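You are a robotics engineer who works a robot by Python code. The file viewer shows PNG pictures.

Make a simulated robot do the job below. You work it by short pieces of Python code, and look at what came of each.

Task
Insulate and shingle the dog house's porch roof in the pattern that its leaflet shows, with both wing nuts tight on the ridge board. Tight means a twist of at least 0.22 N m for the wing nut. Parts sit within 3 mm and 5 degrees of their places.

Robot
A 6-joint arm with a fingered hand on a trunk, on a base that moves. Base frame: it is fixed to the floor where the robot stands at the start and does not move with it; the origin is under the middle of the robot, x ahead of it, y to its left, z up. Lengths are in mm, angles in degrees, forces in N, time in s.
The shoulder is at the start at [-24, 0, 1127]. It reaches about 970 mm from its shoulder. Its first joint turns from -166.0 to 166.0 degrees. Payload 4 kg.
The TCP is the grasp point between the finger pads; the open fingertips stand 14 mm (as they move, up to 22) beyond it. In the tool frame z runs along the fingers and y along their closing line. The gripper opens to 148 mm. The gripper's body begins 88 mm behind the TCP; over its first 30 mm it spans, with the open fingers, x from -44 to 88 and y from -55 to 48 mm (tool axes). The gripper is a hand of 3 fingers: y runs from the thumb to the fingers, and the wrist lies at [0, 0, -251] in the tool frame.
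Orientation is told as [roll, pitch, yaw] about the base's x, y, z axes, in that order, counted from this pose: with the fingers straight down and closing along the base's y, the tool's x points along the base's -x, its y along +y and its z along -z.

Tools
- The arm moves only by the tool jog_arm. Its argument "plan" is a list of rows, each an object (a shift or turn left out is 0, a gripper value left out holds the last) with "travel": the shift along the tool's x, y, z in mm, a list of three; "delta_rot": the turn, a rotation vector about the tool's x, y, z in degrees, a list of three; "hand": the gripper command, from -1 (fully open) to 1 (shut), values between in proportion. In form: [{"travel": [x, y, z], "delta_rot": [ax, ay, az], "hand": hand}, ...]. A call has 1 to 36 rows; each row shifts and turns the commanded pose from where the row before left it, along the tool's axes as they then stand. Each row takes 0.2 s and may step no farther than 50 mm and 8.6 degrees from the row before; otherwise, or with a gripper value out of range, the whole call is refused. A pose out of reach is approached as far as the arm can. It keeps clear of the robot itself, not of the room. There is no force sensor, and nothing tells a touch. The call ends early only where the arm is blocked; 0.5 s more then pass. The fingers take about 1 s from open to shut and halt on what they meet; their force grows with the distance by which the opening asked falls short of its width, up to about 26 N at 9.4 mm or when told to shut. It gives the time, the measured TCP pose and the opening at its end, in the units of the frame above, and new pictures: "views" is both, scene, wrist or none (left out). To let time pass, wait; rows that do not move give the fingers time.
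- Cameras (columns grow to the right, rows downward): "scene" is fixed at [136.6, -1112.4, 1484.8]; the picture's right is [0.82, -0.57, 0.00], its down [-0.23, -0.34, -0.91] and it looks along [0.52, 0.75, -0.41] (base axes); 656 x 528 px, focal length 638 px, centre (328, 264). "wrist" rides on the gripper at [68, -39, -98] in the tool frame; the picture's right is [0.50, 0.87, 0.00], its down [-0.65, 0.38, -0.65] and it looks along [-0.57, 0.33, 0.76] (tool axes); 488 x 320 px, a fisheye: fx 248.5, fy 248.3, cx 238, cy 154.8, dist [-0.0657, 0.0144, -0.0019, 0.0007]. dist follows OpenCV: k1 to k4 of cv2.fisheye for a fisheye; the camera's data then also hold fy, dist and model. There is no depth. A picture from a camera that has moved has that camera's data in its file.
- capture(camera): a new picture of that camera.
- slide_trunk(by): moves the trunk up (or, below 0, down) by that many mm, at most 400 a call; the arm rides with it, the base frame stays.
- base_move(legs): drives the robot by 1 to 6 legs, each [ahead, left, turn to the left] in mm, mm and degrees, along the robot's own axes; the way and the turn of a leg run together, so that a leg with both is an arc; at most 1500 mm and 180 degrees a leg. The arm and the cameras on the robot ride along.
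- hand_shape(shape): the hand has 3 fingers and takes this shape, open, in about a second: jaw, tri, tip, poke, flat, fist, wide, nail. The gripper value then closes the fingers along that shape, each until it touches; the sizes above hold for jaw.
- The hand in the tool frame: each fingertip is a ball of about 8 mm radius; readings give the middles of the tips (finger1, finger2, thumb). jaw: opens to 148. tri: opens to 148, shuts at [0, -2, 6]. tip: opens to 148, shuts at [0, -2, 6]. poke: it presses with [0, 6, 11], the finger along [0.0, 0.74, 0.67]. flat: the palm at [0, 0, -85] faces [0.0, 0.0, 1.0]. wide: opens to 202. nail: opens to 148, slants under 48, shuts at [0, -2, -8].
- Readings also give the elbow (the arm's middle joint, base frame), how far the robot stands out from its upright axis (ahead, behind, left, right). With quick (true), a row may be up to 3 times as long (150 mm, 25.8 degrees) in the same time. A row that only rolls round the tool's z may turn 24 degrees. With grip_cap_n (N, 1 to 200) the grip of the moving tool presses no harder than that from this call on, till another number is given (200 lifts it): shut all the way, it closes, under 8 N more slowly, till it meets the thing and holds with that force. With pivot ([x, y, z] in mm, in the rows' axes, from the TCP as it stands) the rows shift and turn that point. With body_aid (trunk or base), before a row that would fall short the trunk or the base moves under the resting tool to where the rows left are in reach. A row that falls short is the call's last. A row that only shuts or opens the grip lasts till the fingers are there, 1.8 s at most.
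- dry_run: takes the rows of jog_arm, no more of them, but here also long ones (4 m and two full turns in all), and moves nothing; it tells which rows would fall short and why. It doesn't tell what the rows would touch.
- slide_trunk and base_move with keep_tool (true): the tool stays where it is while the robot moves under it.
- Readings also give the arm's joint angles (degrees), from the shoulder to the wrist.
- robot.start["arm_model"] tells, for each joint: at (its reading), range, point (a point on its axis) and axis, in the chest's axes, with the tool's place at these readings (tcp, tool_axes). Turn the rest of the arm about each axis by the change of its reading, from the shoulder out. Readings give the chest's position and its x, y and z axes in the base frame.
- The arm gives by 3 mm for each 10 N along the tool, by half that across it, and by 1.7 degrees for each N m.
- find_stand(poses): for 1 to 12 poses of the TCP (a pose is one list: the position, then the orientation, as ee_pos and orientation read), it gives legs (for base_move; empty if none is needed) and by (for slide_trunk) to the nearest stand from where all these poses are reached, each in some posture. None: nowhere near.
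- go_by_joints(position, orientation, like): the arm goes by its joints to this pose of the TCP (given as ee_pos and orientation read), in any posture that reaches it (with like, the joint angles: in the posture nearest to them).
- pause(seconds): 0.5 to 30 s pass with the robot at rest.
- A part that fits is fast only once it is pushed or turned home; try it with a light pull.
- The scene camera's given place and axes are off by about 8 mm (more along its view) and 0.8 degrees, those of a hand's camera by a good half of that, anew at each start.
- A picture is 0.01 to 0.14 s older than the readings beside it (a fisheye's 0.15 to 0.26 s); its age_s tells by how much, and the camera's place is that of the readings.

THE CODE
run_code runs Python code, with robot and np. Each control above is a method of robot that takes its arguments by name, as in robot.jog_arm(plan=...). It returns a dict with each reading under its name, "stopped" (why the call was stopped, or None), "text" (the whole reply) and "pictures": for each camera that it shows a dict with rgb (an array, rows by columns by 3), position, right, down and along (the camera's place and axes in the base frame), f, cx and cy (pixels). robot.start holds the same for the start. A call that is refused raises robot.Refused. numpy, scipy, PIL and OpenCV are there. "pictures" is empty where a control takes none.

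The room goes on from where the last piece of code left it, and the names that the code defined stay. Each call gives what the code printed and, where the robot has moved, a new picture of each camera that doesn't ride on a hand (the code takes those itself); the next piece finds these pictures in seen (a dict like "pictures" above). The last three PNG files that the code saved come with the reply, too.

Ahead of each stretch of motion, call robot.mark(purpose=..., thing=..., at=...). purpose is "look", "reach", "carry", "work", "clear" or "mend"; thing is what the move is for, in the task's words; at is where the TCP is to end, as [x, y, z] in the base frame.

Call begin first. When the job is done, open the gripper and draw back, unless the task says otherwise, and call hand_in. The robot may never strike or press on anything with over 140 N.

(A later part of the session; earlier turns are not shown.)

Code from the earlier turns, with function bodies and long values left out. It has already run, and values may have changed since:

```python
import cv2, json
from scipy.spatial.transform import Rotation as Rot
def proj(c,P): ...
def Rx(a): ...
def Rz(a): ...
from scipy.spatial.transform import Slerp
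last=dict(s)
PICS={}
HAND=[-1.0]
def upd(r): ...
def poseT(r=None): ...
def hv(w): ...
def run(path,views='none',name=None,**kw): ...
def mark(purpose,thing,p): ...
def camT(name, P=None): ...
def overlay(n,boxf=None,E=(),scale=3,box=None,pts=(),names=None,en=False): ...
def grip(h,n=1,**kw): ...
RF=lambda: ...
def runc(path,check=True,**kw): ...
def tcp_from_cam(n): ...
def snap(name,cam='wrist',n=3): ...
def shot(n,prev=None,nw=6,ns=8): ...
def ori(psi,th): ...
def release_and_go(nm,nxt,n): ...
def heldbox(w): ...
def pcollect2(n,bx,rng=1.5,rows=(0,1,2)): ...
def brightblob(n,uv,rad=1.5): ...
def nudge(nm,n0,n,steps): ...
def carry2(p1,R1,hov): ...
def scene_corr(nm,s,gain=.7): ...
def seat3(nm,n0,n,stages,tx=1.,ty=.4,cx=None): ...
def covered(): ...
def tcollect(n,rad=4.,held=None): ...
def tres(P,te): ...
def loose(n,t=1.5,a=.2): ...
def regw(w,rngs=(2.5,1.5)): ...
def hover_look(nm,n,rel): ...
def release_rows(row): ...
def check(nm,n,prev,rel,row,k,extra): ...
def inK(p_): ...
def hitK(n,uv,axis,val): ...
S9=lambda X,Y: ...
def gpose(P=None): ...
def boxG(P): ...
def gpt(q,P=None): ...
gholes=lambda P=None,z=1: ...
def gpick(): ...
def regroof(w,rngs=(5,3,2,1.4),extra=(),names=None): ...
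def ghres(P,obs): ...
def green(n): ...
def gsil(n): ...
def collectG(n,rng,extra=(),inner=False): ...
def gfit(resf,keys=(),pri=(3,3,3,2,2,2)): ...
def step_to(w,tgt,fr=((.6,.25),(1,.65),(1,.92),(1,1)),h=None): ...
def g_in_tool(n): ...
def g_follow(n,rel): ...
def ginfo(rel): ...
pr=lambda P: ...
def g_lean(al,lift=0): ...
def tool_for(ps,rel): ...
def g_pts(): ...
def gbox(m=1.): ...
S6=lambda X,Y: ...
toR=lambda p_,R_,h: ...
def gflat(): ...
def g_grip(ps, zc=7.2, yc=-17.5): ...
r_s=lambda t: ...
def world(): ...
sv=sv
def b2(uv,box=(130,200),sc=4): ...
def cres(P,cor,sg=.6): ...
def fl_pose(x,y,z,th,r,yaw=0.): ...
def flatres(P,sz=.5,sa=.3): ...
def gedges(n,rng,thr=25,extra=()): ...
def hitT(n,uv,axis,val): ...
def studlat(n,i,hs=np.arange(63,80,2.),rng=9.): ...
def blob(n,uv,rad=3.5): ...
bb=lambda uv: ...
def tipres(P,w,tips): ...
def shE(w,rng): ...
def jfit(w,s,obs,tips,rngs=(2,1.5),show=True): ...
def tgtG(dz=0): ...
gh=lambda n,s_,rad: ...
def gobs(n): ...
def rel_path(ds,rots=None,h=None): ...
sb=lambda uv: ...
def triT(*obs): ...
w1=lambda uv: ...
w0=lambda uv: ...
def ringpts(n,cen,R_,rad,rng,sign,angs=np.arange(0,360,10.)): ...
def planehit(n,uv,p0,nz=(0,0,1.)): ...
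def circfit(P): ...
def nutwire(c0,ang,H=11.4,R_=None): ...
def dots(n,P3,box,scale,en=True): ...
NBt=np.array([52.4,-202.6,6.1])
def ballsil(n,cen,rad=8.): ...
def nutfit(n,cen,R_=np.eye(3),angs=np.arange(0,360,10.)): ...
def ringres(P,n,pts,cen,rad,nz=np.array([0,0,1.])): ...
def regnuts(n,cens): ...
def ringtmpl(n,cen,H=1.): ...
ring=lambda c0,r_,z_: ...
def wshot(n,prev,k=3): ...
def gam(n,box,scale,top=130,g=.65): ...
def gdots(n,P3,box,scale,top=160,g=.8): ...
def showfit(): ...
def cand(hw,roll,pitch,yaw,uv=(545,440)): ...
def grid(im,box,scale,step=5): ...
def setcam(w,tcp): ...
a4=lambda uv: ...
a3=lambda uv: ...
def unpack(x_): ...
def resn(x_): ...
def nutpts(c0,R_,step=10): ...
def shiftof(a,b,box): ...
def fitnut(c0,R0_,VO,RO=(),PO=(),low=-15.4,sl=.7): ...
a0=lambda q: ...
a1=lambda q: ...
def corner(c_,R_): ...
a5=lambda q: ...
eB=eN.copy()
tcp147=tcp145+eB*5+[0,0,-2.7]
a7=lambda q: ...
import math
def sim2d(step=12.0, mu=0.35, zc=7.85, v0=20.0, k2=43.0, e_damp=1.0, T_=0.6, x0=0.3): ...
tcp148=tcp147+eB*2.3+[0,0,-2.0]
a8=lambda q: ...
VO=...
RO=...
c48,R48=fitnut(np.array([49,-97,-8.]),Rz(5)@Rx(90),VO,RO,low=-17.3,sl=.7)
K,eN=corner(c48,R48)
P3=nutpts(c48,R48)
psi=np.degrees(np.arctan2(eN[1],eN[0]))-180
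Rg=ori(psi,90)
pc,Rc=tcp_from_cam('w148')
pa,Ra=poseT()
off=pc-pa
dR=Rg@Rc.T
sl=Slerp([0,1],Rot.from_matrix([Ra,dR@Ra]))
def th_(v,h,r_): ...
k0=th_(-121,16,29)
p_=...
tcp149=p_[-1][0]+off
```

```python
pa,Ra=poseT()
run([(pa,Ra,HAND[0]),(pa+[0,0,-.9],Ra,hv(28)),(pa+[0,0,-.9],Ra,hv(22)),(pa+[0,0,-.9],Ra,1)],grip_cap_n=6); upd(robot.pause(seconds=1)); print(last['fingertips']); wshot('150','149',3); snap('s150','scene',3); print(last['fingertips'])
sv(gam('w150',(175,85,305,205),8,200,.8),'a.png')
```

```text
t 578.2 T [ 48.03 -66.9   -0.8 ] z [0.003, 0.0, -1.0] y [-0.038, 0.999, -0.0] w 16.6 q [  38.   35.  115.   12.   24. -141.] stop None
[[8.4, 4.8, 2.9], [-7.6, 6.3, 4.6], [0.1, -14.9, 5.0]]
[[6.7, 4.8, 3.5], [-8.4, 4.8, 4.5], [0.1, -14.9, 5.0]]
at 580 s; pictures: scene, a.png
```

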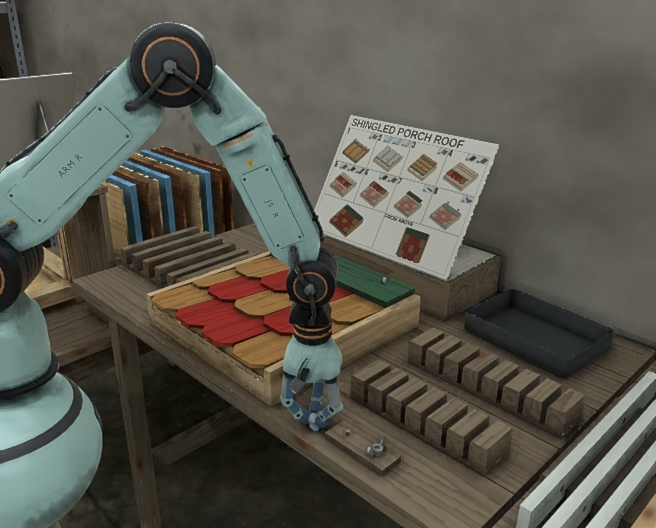

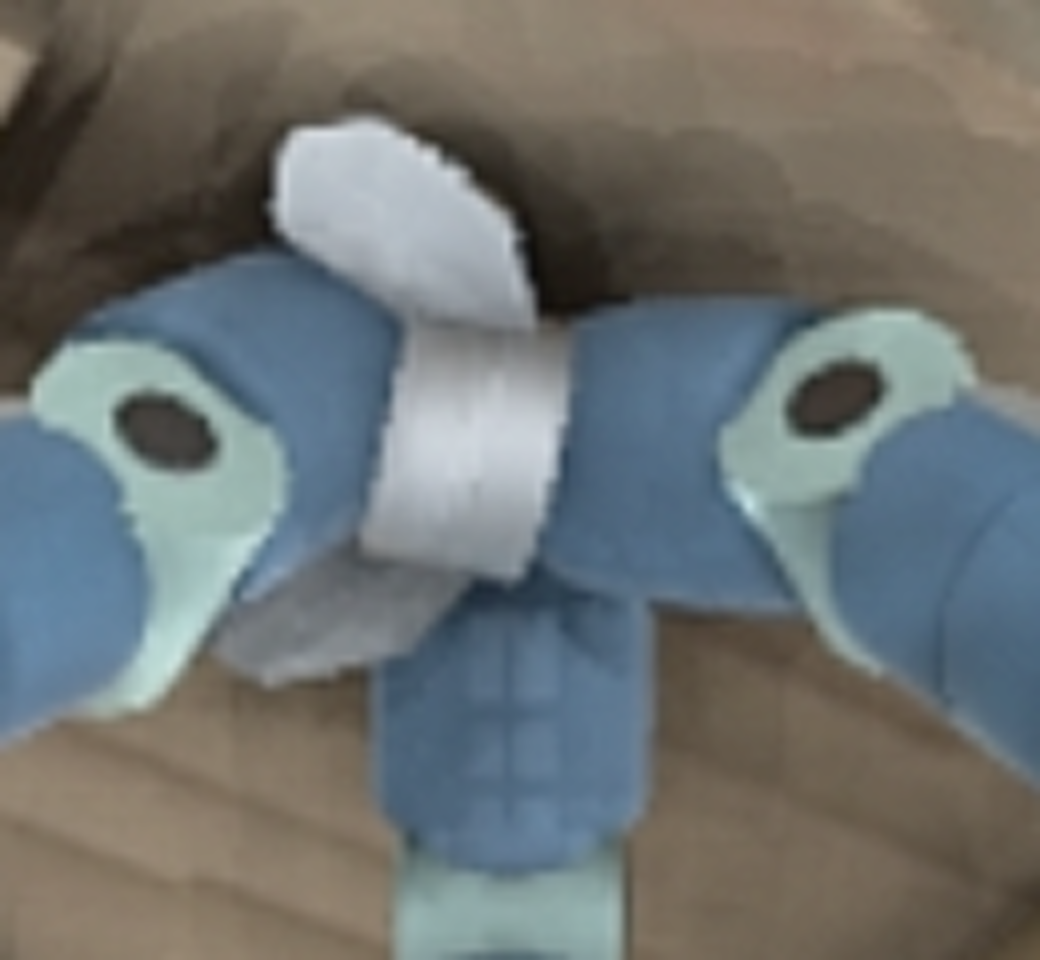

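```python
tcp150=tcp149+[0,0,-.9]; setcam('w150',tcp150); a9=lambda q:b2(q,(175,85),8)
VO=[('w149',-1,1,k,a9(q)) for k,q in enumerate([(362,272),(260,180),(272,100),(388,78),(492,205),(497,305)])]+[('w149',1,1,k+2,a9(q)) for k,q in enumerate([(115,575),(165,625),(325,608),(390,545)])]
RO=[('w149',0,a9(q)) for q in[(375,300),(345,400),(305,490)]]+[('w149',-1,a9(q)) for q in[(532,320),(525,400),(490,490),(445,545)]]
c49,R49=fitnut(c48+[0,15,0],R48,VO,RO,low=-17.3,sl=1.5)
VO=[('w150',-1,1,k,a9(q)) for k,q in enumerate([(405,320),(272,215),(288,135),(375,115),(515,225),(535,330)])]+[('w150',1,1,k+2,a9(q)) for k,q in enumerate([(222,640),(265,682),(405,652)])]
RO=[('w150',0,a9(q)) for q in[(400,340),(383,440),(363,540)]]+[('w150',-1,a9(q)) for q in[(572,345),(563,440),(540,530)]]
c50,R50=fitnut(c49+[0,9,2],R49,VO,RO,low=None)
pc,Rc=tcp_from_cam('w150'); print('in tool',((c50-pc)@Rc).round(1),(Rc.T@R50).round(2)); pc9,Rc9=tcp_from_cam('w149'); print('before',((c49-pc9)@Rc9).round(1))
sv(np.hstack([gdots('w149',nutpts(c49,R49),(180,85,255,180),7,200),gdots('w150',nutpts(c50,R50),(190,85,265,180),7,200)]),'a.png')
```

```text
c [ 45.8 -83.3  -7.8] axis [ 0.15 -0.99  0.04] elev 2.1 wing dir [0.97 0.16 0.18] rms 1.1 lowest -17.4
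c [ 46.6 -78.4  -8.1] axis [ 0.33 -0.94 -0.04] elev -2.6 wing dir [0.92 0.32 0.23] rms 1.35 lowest -17.2
in tool [-0.6 -9.9  8.7] [[-0.93  0.2  -0.31]
 [ 0.29 -0.11 -0.95]
 [-0.23 -0.97  0.04]]
before [  0.3 -14.8   9.4]
at 580 s; pictures: a.png
```

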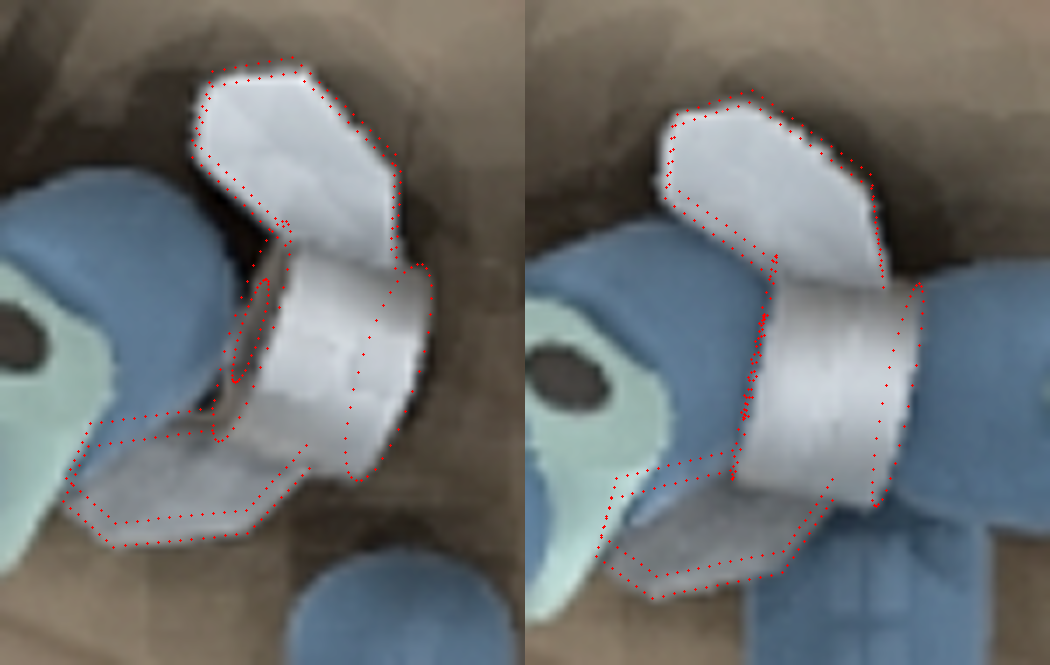

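```python
relN=((c50-pc)@Rc,Rc.T@R50); pa,Ra=poseT(); off=pc-pa
eH=np.array([.03,1,0]); eH/=np.linalg.norm(eH); yaw=np.degrees(np.arctan2(eH[1],eH[0])-np.arctan2(-R50[1,2],-R50[0,2])); print(yaw)
cT=np.array([65,-112.9,0])+eH*(2.5-11.5)+[0,0,c50[2]+13.]; tg=cT-Rz(yaw)@Rc@relN[0]; print(tg); d=tg-pc
mark('mend','wing nut',tg)
runc(rel_path([(0,0,2.5),(0,0,8)])); wshot('151','150',2); print('nut in hand',shiftof('w150','w151',(222,120,250,160)),last['fingertips'])
sv(gam('w151',(175,85,305,205),8,200,.8),'a.png')
```

```text
-21.21693410565041
[  67.44 -112.38   13.7 ]
rows 2 err 0.0 margin 31 max dq [0. 1. 0. 0. 1. 0.] end [  39.   34.  116.   11.   25. -141.]
t 580.5 T [ 46.84 -67.91   7.2 ] z [0.004, -0.002, -1.0] y [-0.038, 0.999, -0.002] w 15.2 q [  39.   34.  116.   11.   25. -141.] stop None
nut in hand (array([-0.14, -0.59], dtype=float32), 0.991) [[8.3, 4.9, 3.4], [-8.4, 4.8, 4.5], [0.1, -14.9, 5.0]]
at 581 s; pictures: scene, a.png
```

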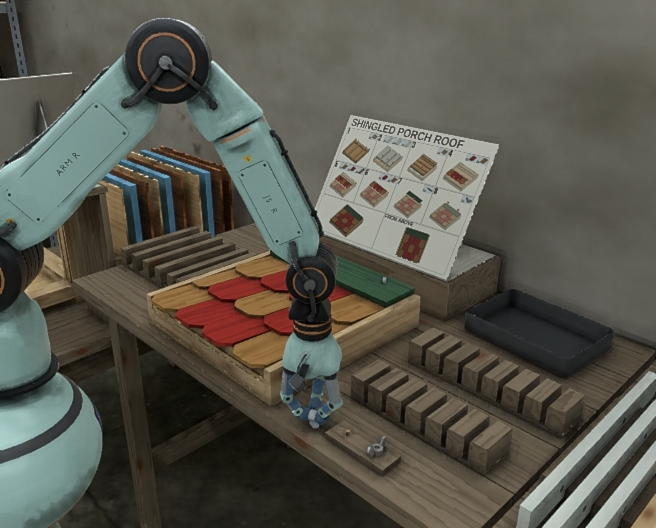

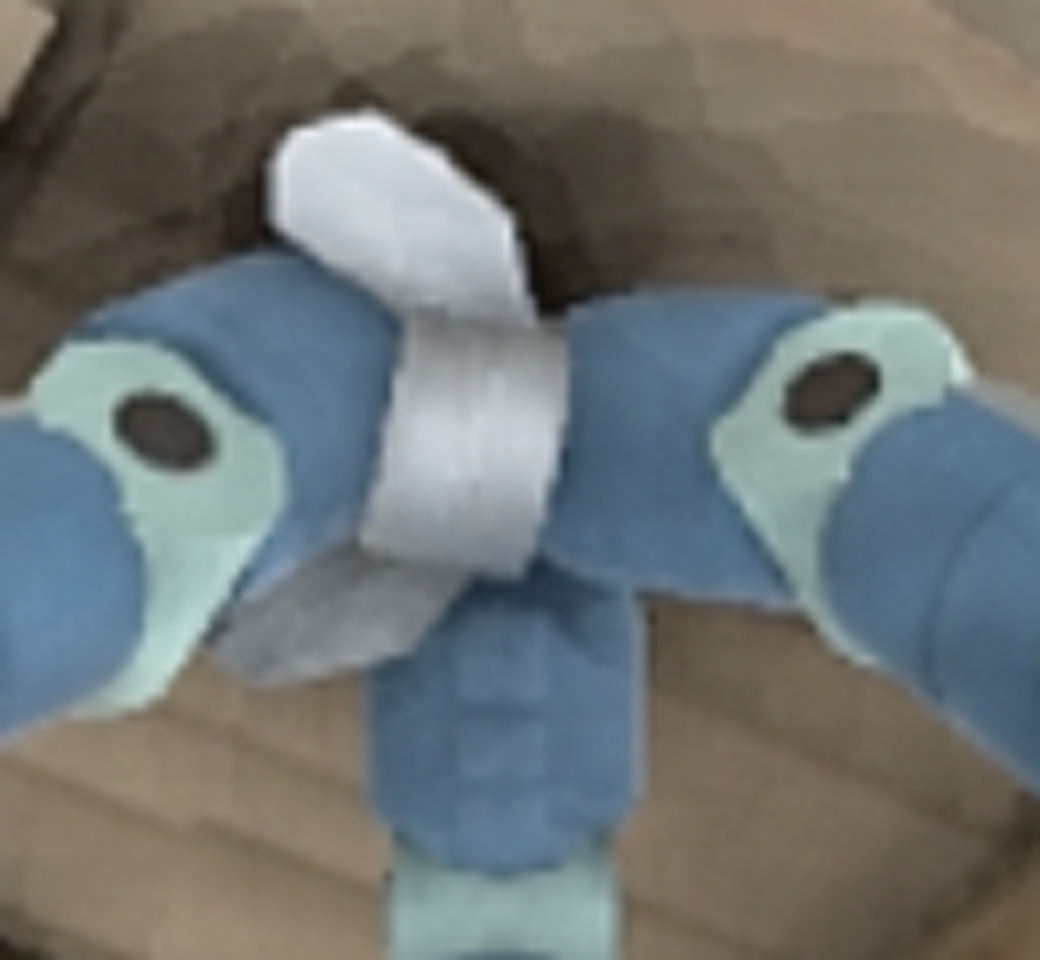

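```python
p_=rel_path([(d[0]*a,d[1]*a,z_) for a,z_ in[(.05,6),(.3,10),(.62,10.5),(.9,9.5),(1,7),(1,5.3)]],rots=[(0,0,yaw*a) for a in(.08,.33,.63,.9,1,1)])
runc(p_); tcp152=tcp150+[d[0],d[1],13.3]; wshot('152','151',4); snap('s152','scene',6); setcam('w152',tcp152); print('nut in hand',shiftof('w151','w152',(222,120,250,160)),last['fingertips'])
pc,Rc=tcp_from_cam('w152'); c52,R52=pc+Rc@relN[0],Rc@relN[1]; HE=np.array([[31,-111.2,-5.5],[76.1,-113.4,-5.5]]); HEp=HE[0]+np.linspace(0,1,30)[:,None]*(HE[1]-HE[0])
sv(gdots('w152',np.r_[nutpts(c52,R52,20),HEp],(155,45,325,205),6,200),'a.png'); sv(gdots('s152',np.r_[nutpts(c52,R52,20),HEp],(305,385,370,445),15,200),'b.png')
```

```text
rows 6 err 0.1 margin 31 max dq [1. 1. 3. 1. 2. 6.] end [  41.   37.  106.   10.   31. -120.]
t 582.4 T [  68.65 -112.37   11.6 ] z [0.005, -0.002, -1.0] y [0.326, 0.946, 0.0] w 15.3 q [  41.   37.  106.   10.   31. -120.] stop None
nut in hand (array([-0.  , -0.23], dtype=float32), 0.989) [[8.3, 4.9, 3.4], [-8.4, 4.8, 4.5], [0.1, -14.9, 5.0]]
at 583 s; pictures: scene, a.png, b.png
```

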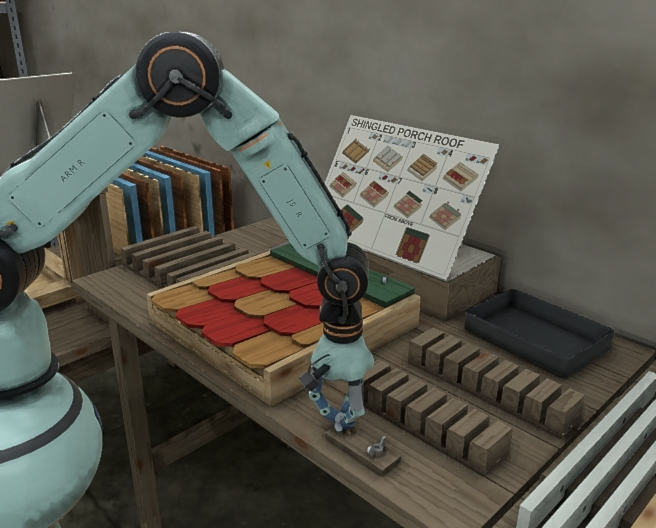

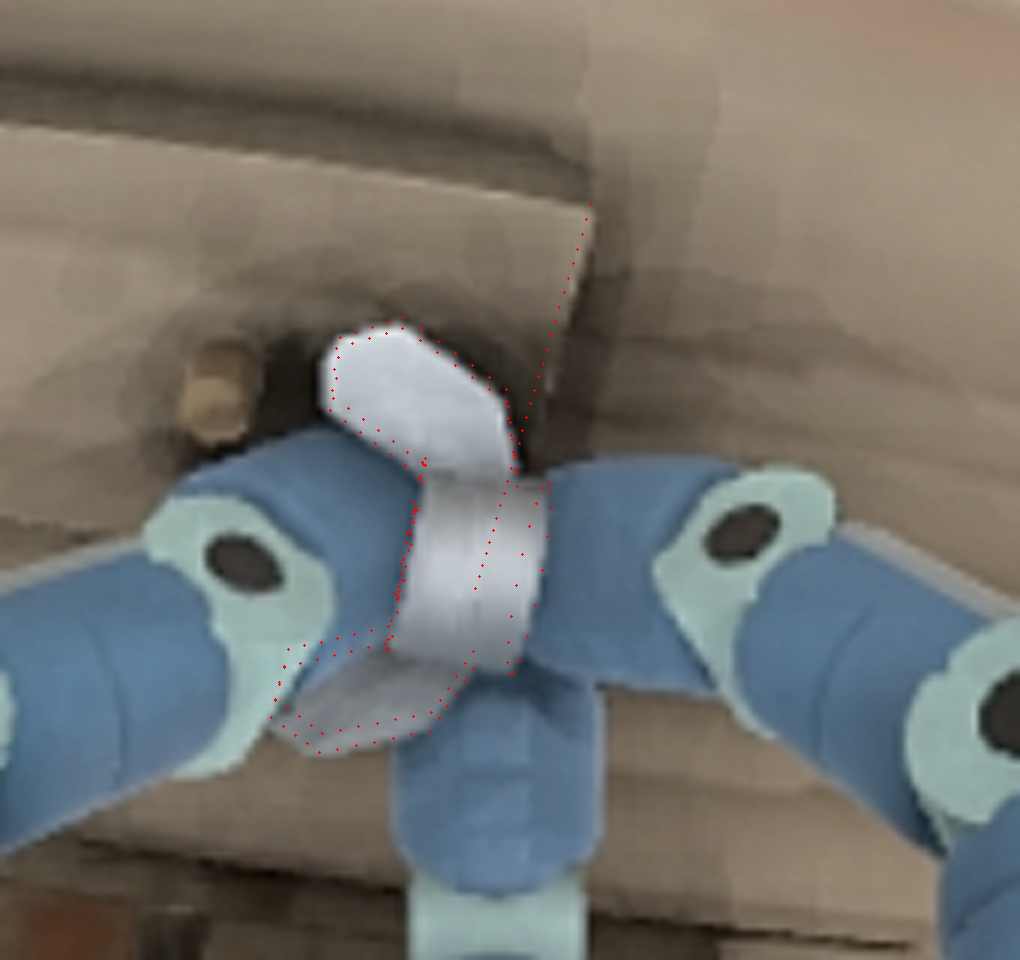

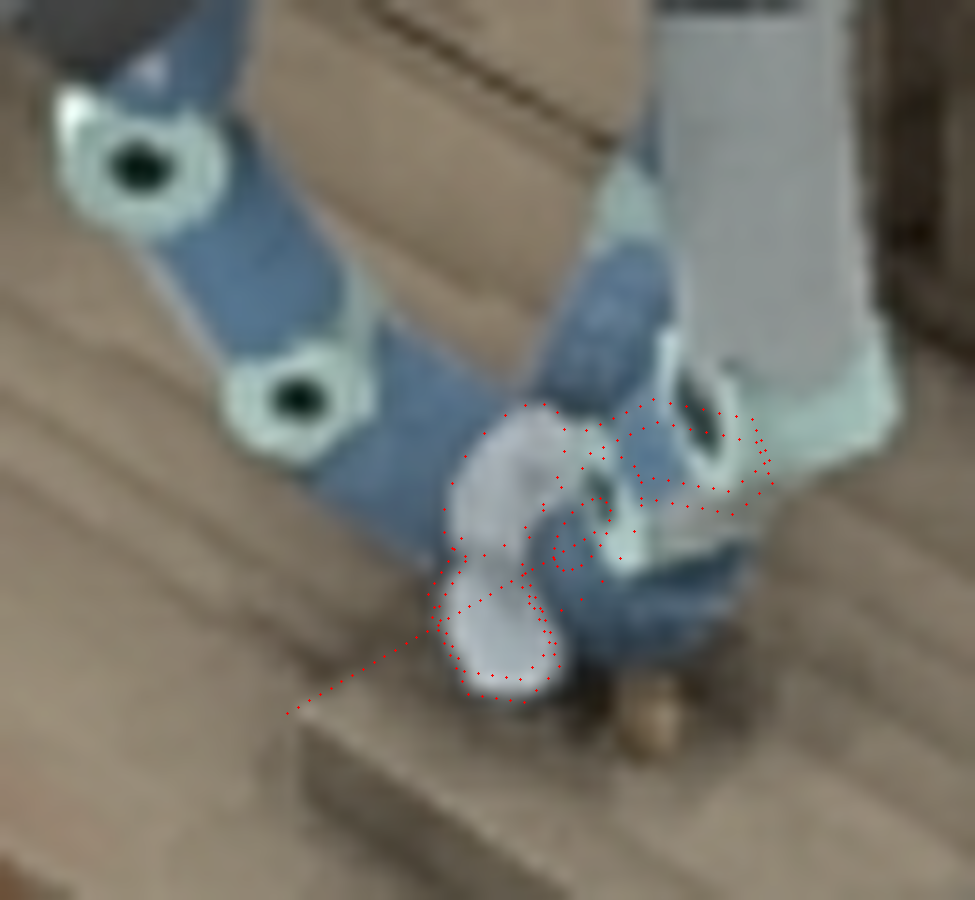

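```python
pa,Ra=poseT(); ey=Rc[:,1]*[1,1,0]
p_=[(pa,Ra,1),(pa+[0,0,-.7],Ra,1)]+[(pa+ey*s_+[0,0,z_],Ra,hv(2*(r_-8))) for s_,z_,r_ in[(0,-.7,17.5),(.5,-.5,20.5),(4,0,25),(9,.3,30),(14,.5,34),(16.5,.5,34)]]
run(p_); upd(robot.pause(seconds=.5)); tcp153=tcp152+ey*16.5+[0,0,.5]; wshot('153','152',4); snap('s153','scene',6); setcam('w153',tcp153); print(last['fingertips'])
sv(gdots('w153',np.r_[nutpts(c52,R52,20),HEp],(135,45,305,205),6,200),'a.png'); sv(gam('s153',(305,385,370,445),15,200,.8),'b.png')
```

```text
t 585.0 T [ 74.8 -96.5  12.6] z [0.007, -0.001, -1.0] y [0.324, 0.946, 0.002] w 52.7 q [  39.   36.  108.   10.   30. -118.] stop None
[[29.6, 16.6, 6.6], [-29.1, 17.1, 6.0], [0.3, -33.6, 5.8]]
at 586 s; pictures: scene, a.png, b.png
```

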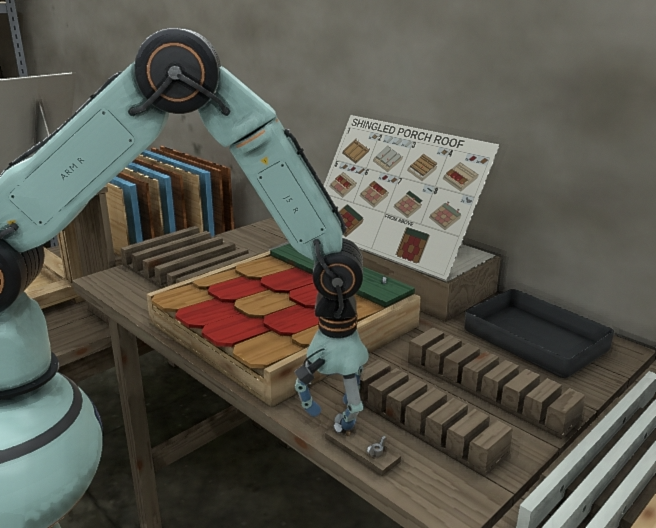

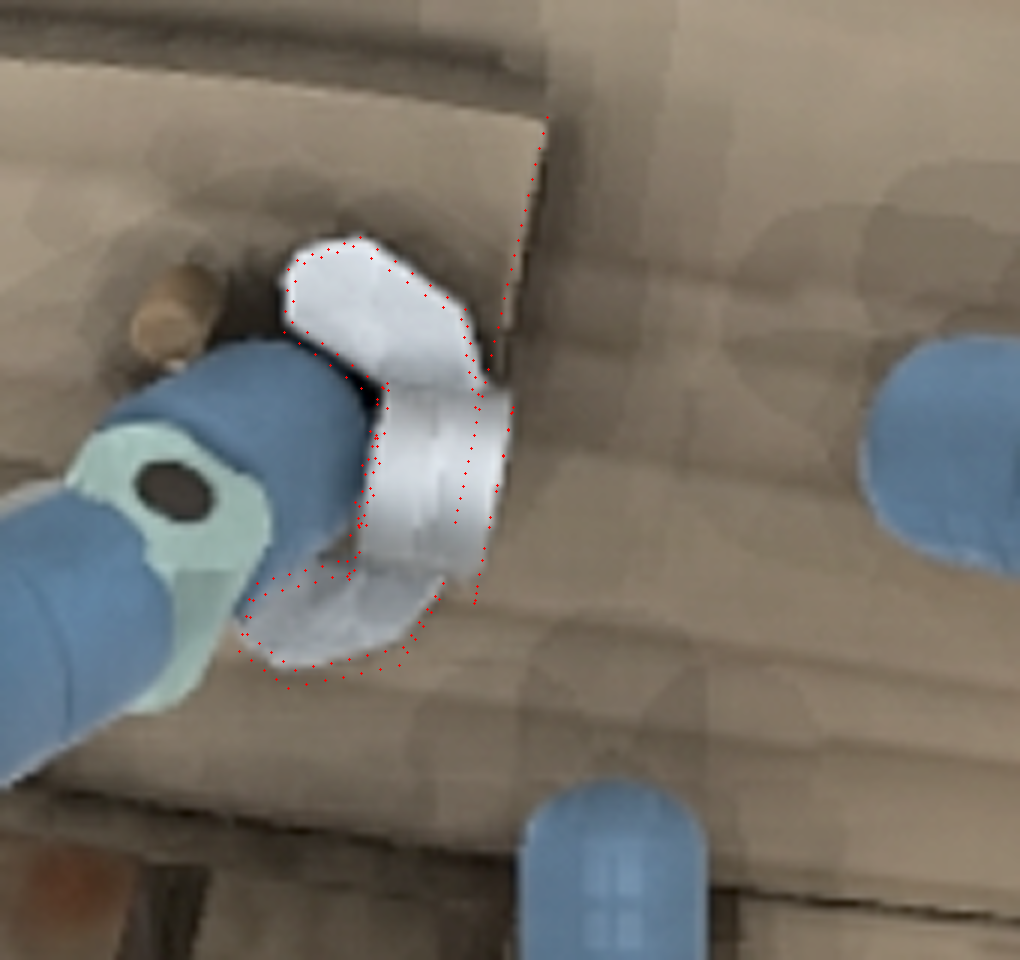

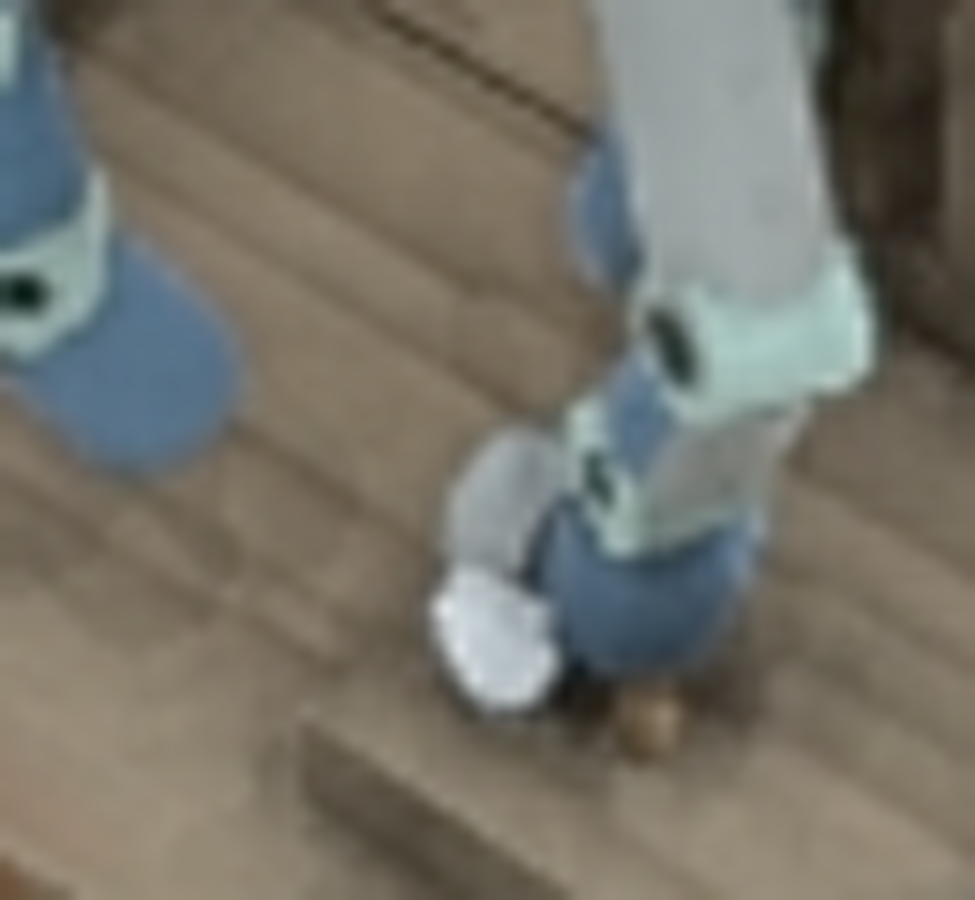

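```python
print(poseT()[0].round(1),last['fingertips'],last['joints'] if 'joints' in last else last.keys())
print(c52.round(1),R52.round(2),tcp153)
```

```text
[ 74.8 -96.7  12.6] [[29.6, 16.6, 6.6], [-29.1, 17.1, 6.0], [0.3, -33.6, 5.8]] dict_keys(['stopped', 'text', 'time_s', 'ee_pos', 'orientation', 'width', 'shape', 'fingertips', 'joint angles', 'elbow', 'trunk travel left (down, up)', 'robot x, y, heading', 'stands out', 'chest position', 'chest axes', 'pictures', 'arm_model', "joints allow a turn about the tool's z of", 'stopped in row 24'])
[  64.8 -121.9    5.3] [[ 0.97 -0.23 -0.02]
 [-0.03 -0.04 -1.  ]
 [ 0.23  0.97 -0.04]] [ 72.89 -96.81  14.5 ]
at 586 s; pictures: none, as the robot has not moved
```

```python
print(tcp_from_cam('w153')[0].round(2))
sv(cv2.resize(PICS['w153']['rgb'],None,fx=2,fy=2,interpolation=cv2.INTER_CUBIC),'a.png')
P3=nutpts(c52,R52)
uv=proj(camT('w153'),P3); b=[int(uv[:,0].min())-40,int(uv[:,1].min())-40,int(uv[:,0].max())+40,min(320,int(uv[:,1].max())+40)]; print(b)
sv(np.hstack([gam('w153',b,4,200,.8),gdots('w153',P3,b,4,200,.8)]),'b.png')
sv(cv2.resize(PICS['s153']['rgb'],None,fx=2,fy=2,interpolation=cv2.INTER_CUBIC),'c.png')
```

```text
[ 72.89 -96.81  14.5 ]
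[134, 44, 260, 199]
at 586 s; pictures: a.png, b.png, c.png
```

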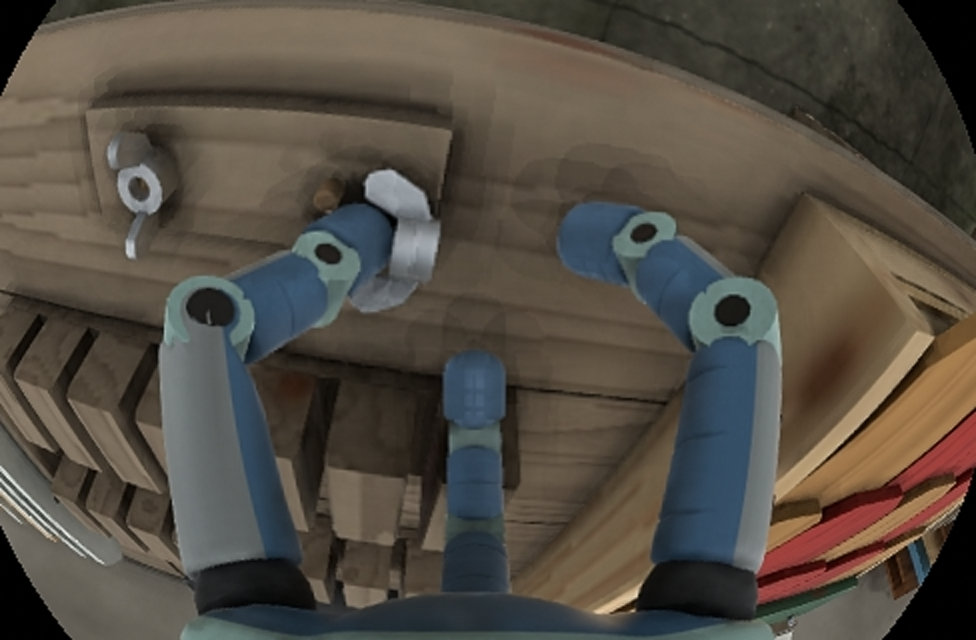

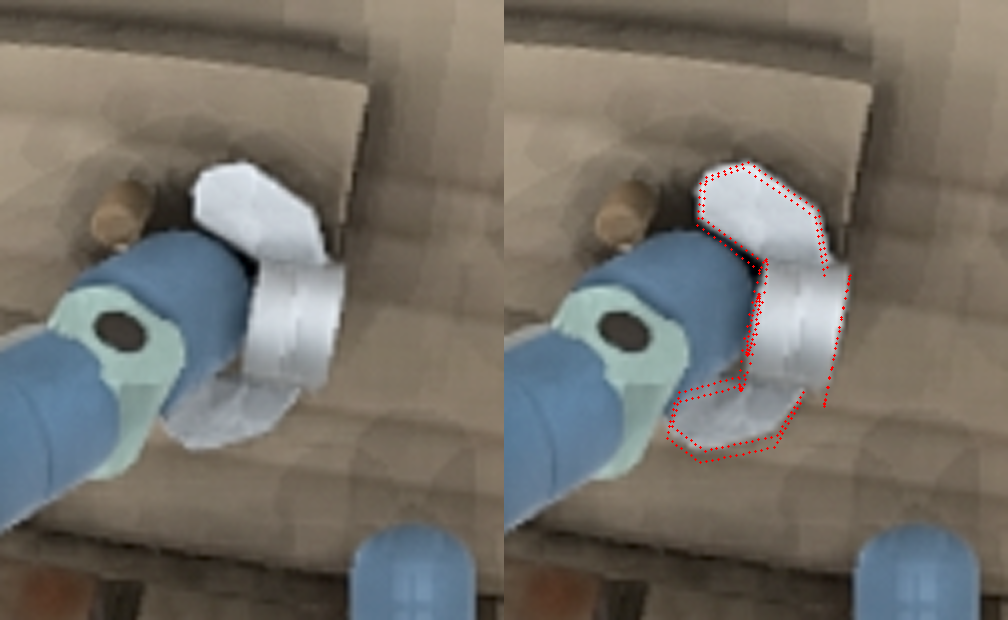

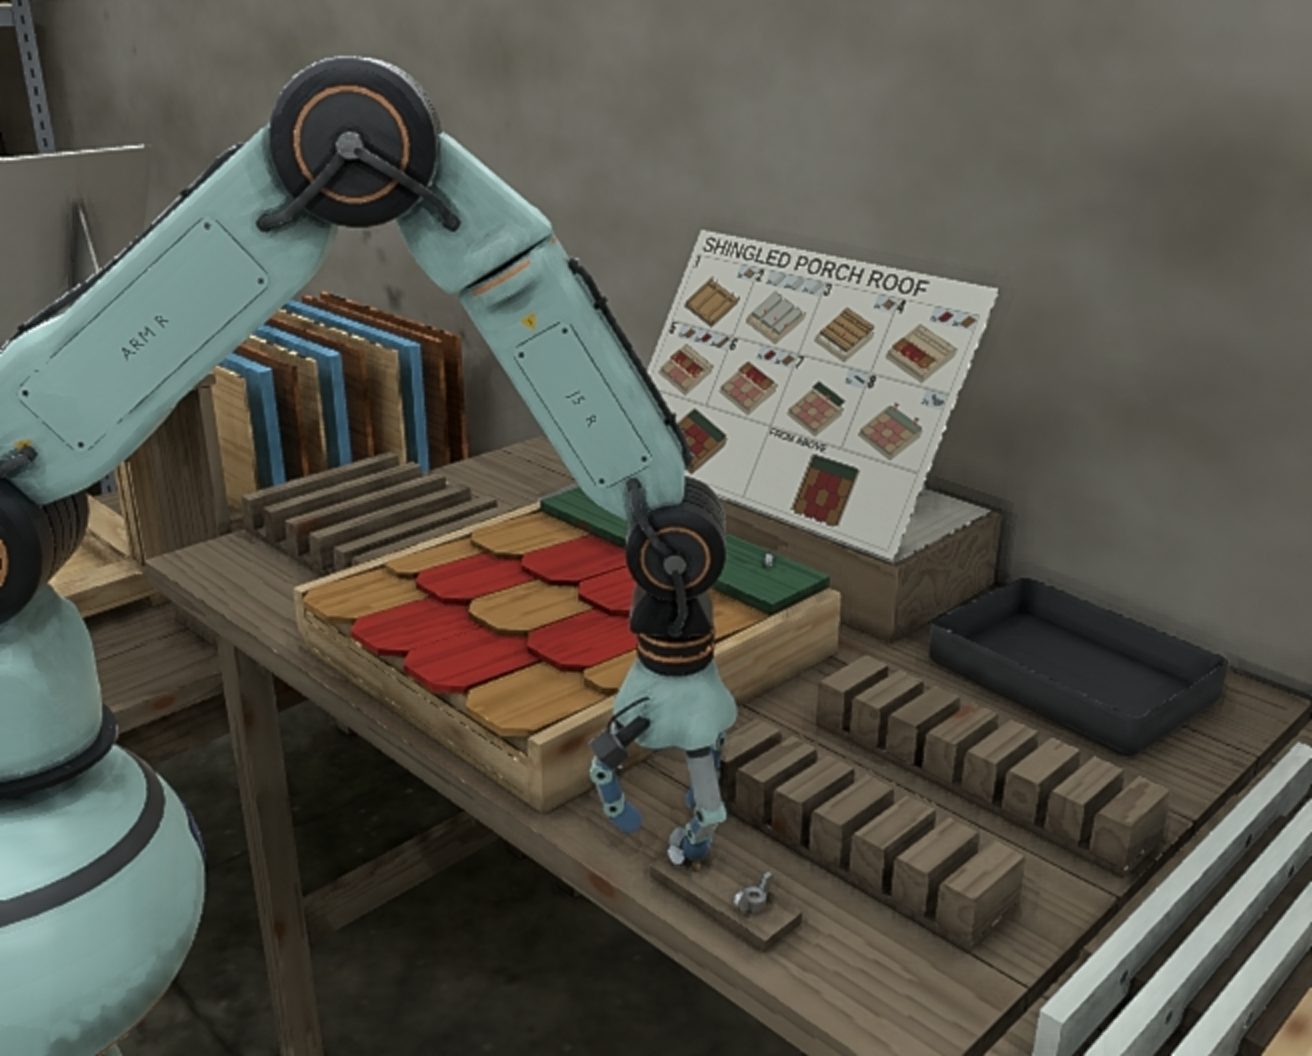

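```python
pa,Ra=poseT()
ds=[(0.7,1.5,0),(1.4,3,0),(1.8,4.5,0),(2,6,0),(2,7.5,0),(2,9,0),(2,10.5,0),(2,12,0),(2,13,0)]
mark('mend','wing nut',pa+ds[-1])
r=run(rel_path(ds))
shot('154','153',4,4); tcp154=np.array(tcp153)+ds[-1]; setcam('w154',tcp154)
sv(cv2.resize(PICS['w154']['rgb'],None,fx=2,fy=2,interpolation=cv2.INTER_CUBIC),'a.png')
sv(gam('s154',[280,380,420,490],7,200,.8),'b.png')
```

```text
t 588.2 T [ 76.03 -84.33  15.1 ] z [0.007, -0.001, -1.0] y [0.324, 0.946, 0.002] w 52.8 q [  38.   36.  109.   10.   29. -117.] stop None
at 589 s; pictures: scene, a.png, b.png
```

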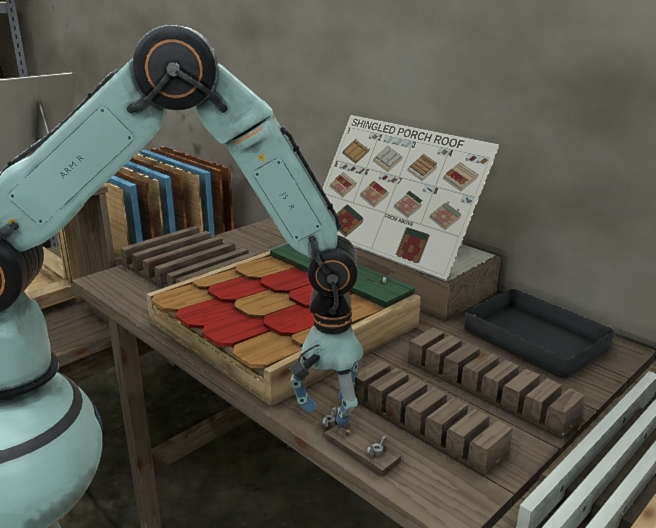

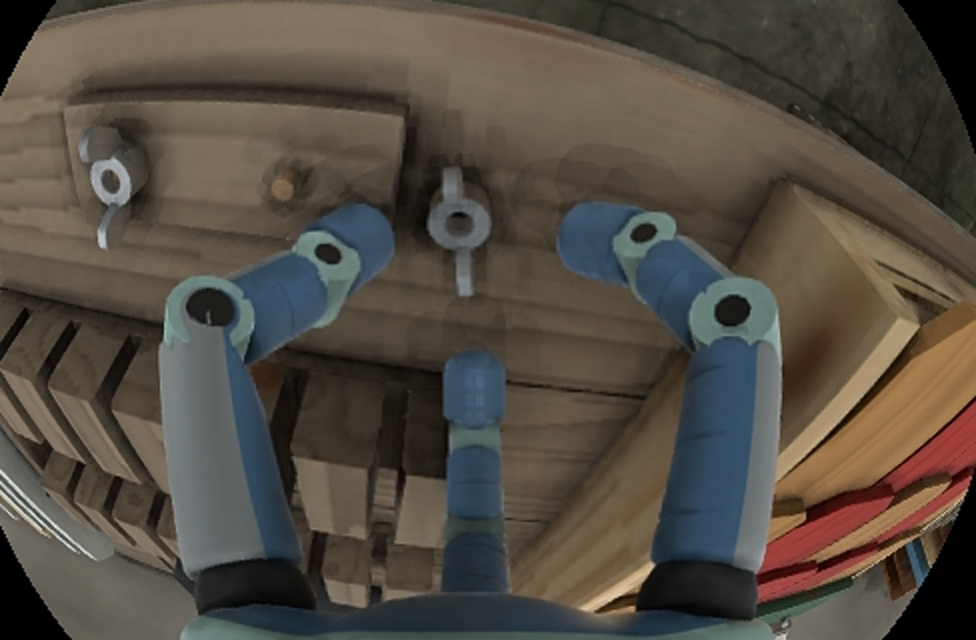

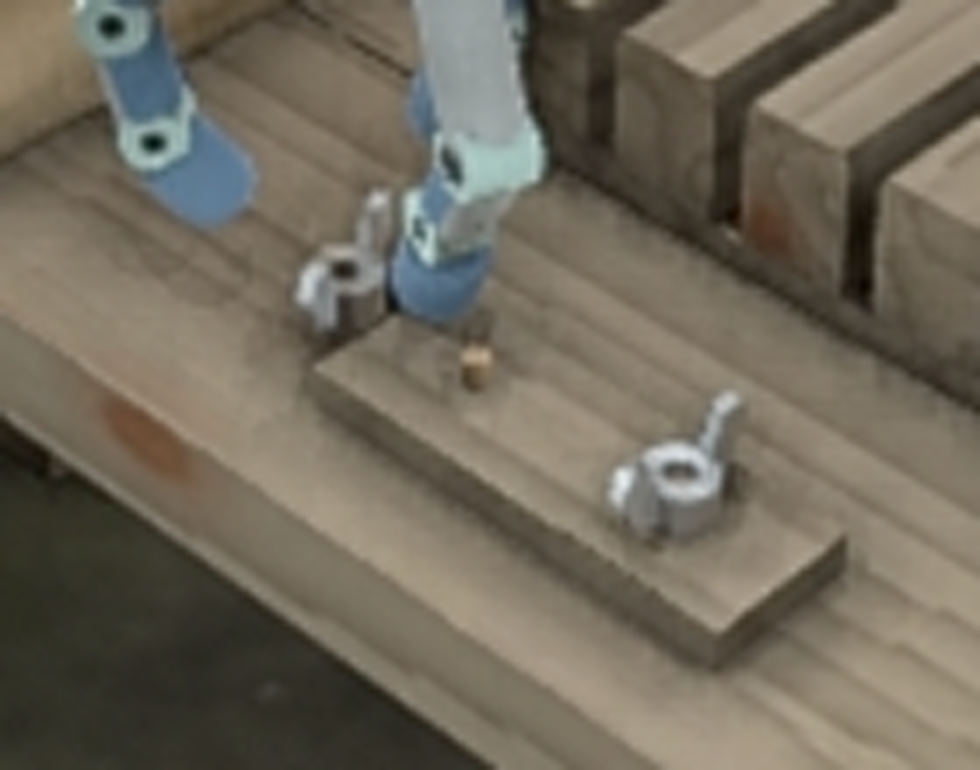

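```python
c0=hitT('w154',(229.5,111),2,-5.8); print(c0)
cen,fi,fo=nutfit('w154',c0); print(cen,fi,fo)
print('B',nutfit('w154',np.array(NBt)))
print('tri',triT(('w154',(229.5,111)),('s154',(280+345/7-.5,380+269/7-.5))))
w1=hitT('w154',(225.5,86),2,4); w2=hitT('w154',(232,143),2,4); print(w1,w2,np.degrees(np.arctan2(*(w2-w1)[[1,0]])))
ang=np.degrees(np.arctan2(*(w2-w1)[[1,0]]))
b=[180,60,280,170]
sv(np.hstack([gam('w154',b,6,160,.8),gdots('w154',nutpts(cen,Rz(ang)),b,6,160,.8)]),'a.png')
for uv in [(202,54),(196,104)]: print(hitT('w154',uv,2,-5.5))
```

```text
[ 61.63 -91.33  -5.8 ]
[ 62.34 -91.32  -5.8 ] [ 62.34 -91.32   4.31] [ 62.33 -91.38   9.13]
B (array([  52.64, -202.34,    6.1 ]), array([  52.64, -202.34,    4.32]), array([  52.7 , -202.4 ,    9.09]))
tri (array([ 62.19, -91.41,  -6.07]), [0.4, 0.4])
[ 41.31 -96.56   4.  ] [ 76.96 -86.98   4.  ] 15.047946099961093
[  29.26 -111.25   -5.5 ]
[  60.04 -111.01   -5.5 ]
at 589 s; pictures: a.png
```

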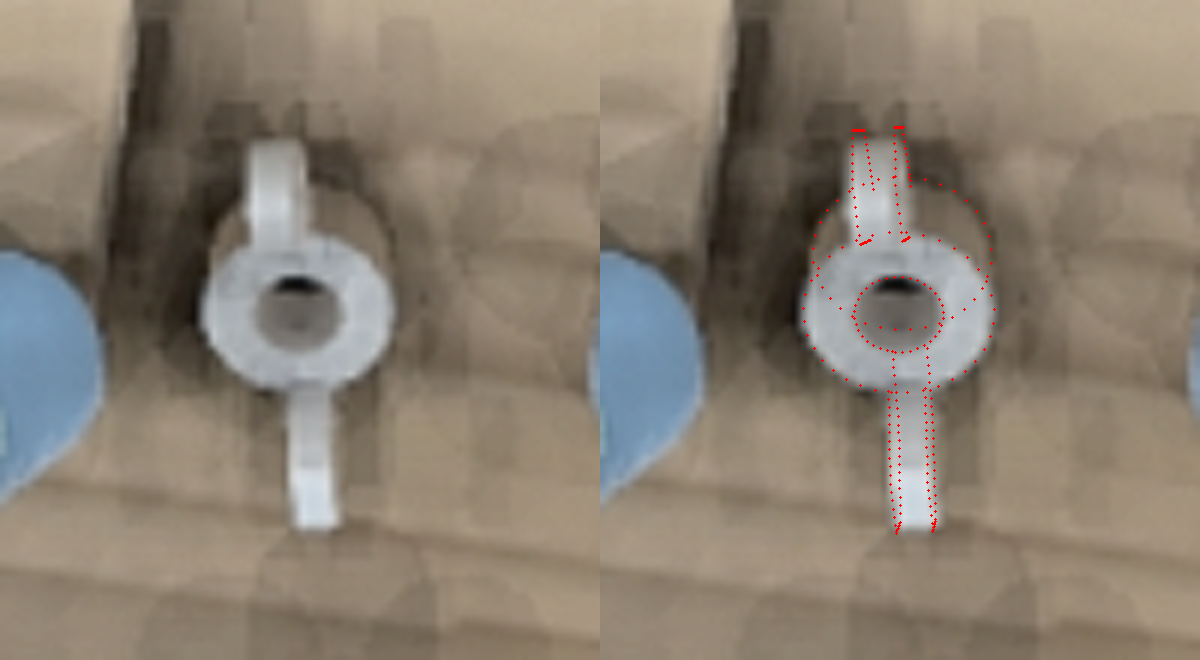

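```python
NA=cen.copy(); angA=15.5
pc,Rc=tcp_from_cam('w154'); psi_now=np.degrees(np.arctan2(-Rc[1,1],-Rc[0,1])); print(pc,psi_now,Rc[:,2])
eA=np.array([np.cos(np.radians(angA)),np.sin(np.radians(angA)),0])
tg=NA+21*eA+[0,0,11.5]; d=tg-pc; dpsi=angA-120-psi_now; print(tg,d,dpsi)
pa,Ra=poseT()
fr=[(.3,0,42),(.65,0,32),(.9,0,22),(1,0,12),(1,.3,12),(1,.7,12),(1,1,12)]
path=[(pa,Ra,HAND[0])]+[(pa+d*[a,a,b]+[0,0,.8*(b==0)],Rz(dpsi*a)@Ra,hv(w_)) for a,b,w_ in fr]
mark('reach','wing nut',pa+d)
r=run(path); print(r['fingertips'])
shot('155','154',4,4); tcp155=tg.copy(); setcam('w155',tcp155)
print(nutfit('w155',NA))
b=[180,50,300,190]
sv(np.hstack([gam('w155',b,5,160,.8),gdots('w155',nutpts(NA,Rz(angA)),b,5,160,.8)]),'a.png')
sv(gam('s155',[280,380,420,490],7,200,.8),'b.png')
```

```text
[ 74.89 -83.81  14.5 ] -109.29412605824218 [ 0. -0. -1.]
[ 82.58 -85.71   5.7 ] [ 7.69 -1.9  -8.8 ] 4.794126058242185
t 590.6 T [ 85.03 -85.1    4.  ] z [0.005, -0.001, -1.0] y [0.245, 0.969, 0.0] w 14.6 q [  37.   37.  107.   10.   29. -121.] stop None
[[11.2, 6.1, 4.6], [-10.7, 6.0, 4.4], [0.6, -12.7, 4.5]]
(array([ 62.51, -91.73,  -5.8 ]), array([ 62.51, -91.73,   4.39]), array([ 62.5 , -91.82,   9.24]))
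at 591 s; pictures: scene, a.png, b.png
```

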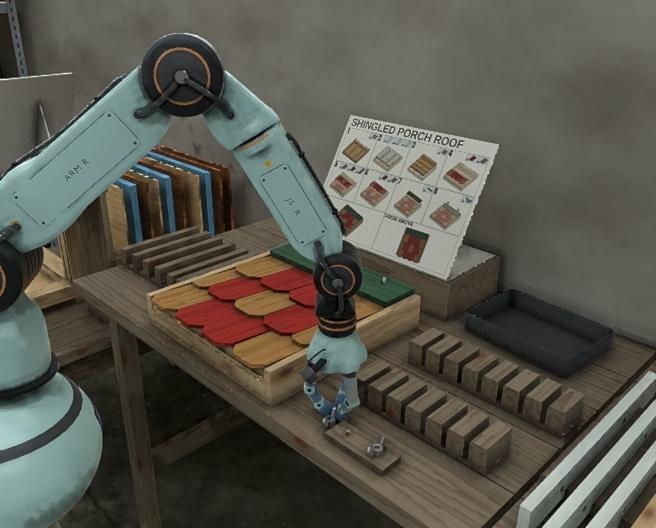

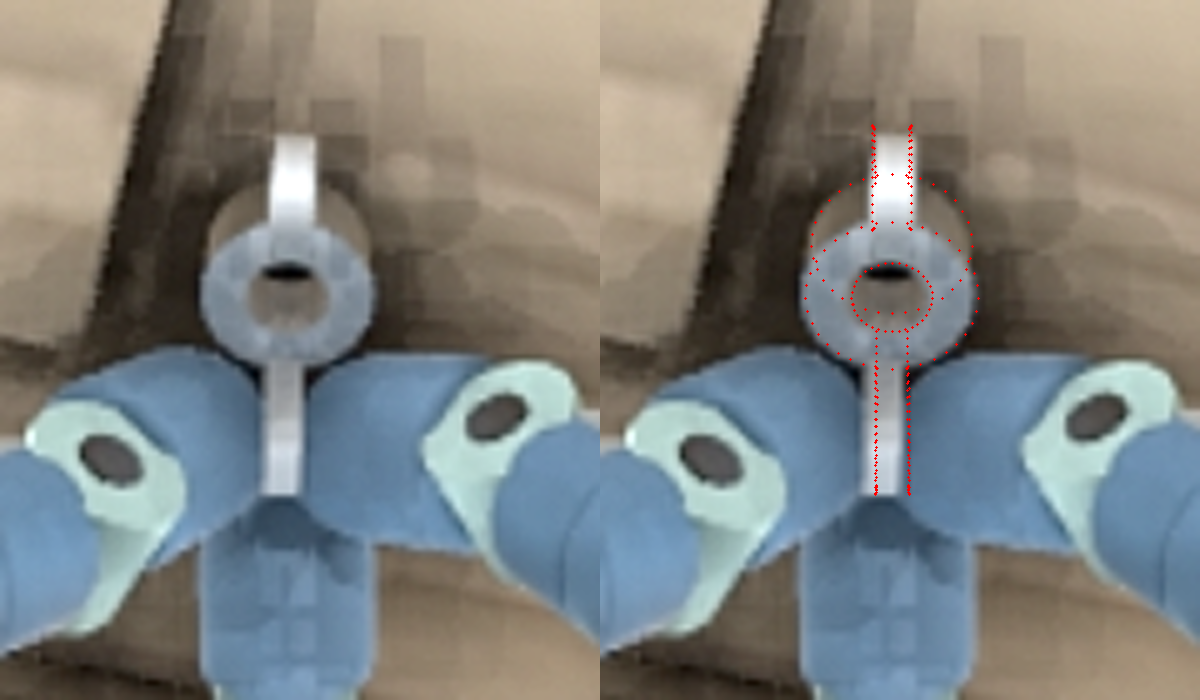

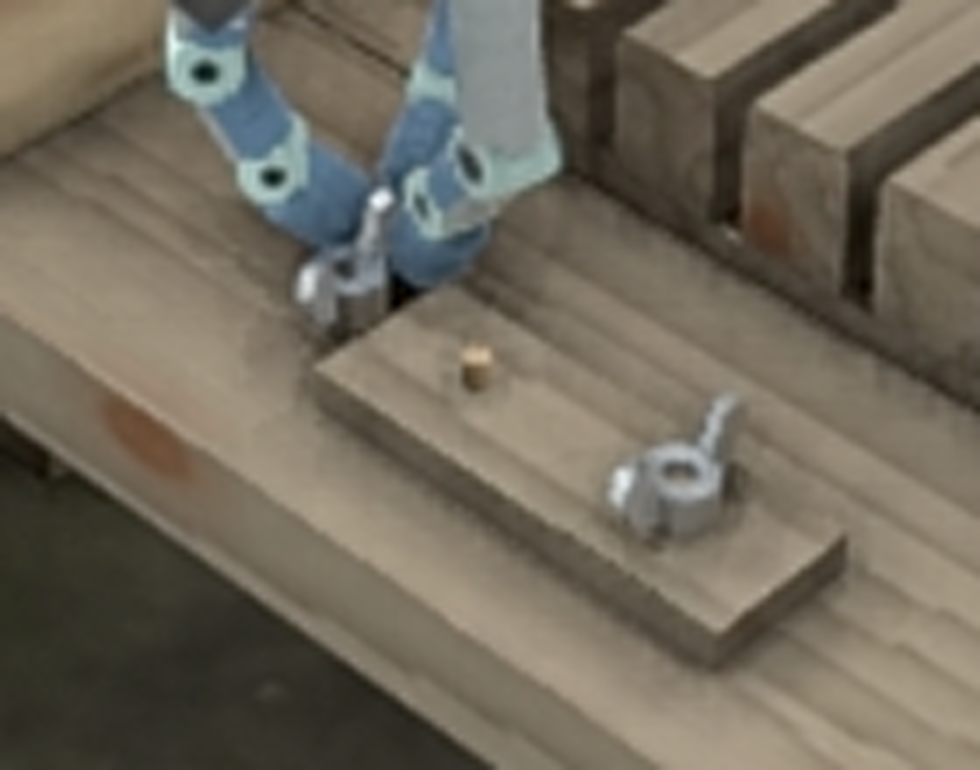

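```python
pa,Ra=poseT()
mark('reach','wing nut',pa)
r=grip(1.0,grip_cap_n=8)
wshot('156','155',3); setcam('w156',tcp155)
print(nutfit('w156',NA))
b=[180,50,300,190]
sv(np.hstack([gam('w156',b,5,160,.8),gdots('w156',nutpts(NA,Rz(angA)),b,5,160,.8)]),'a.png')
```

```text
t 592.0 T [ 84.92 -85.18   4.2 ] z [0.005, -0.001, -1.0] y [0.245, 0.969, 0.0] w 1.5 q [  37.   37.  107.   10.   29. -121.] stop None
[[8.2, 5.9, 6.6], [-5.3, 3.1, 5.3], [0.2, -7.6, 6.0]]
(array([ 63.36, -90.12,  -5.8 ]), array([ 63.36, -90.12,   4.39]), array([ 63.26, -90.23,   9.21]))
at 592 s; pictures: scene, a.png
```

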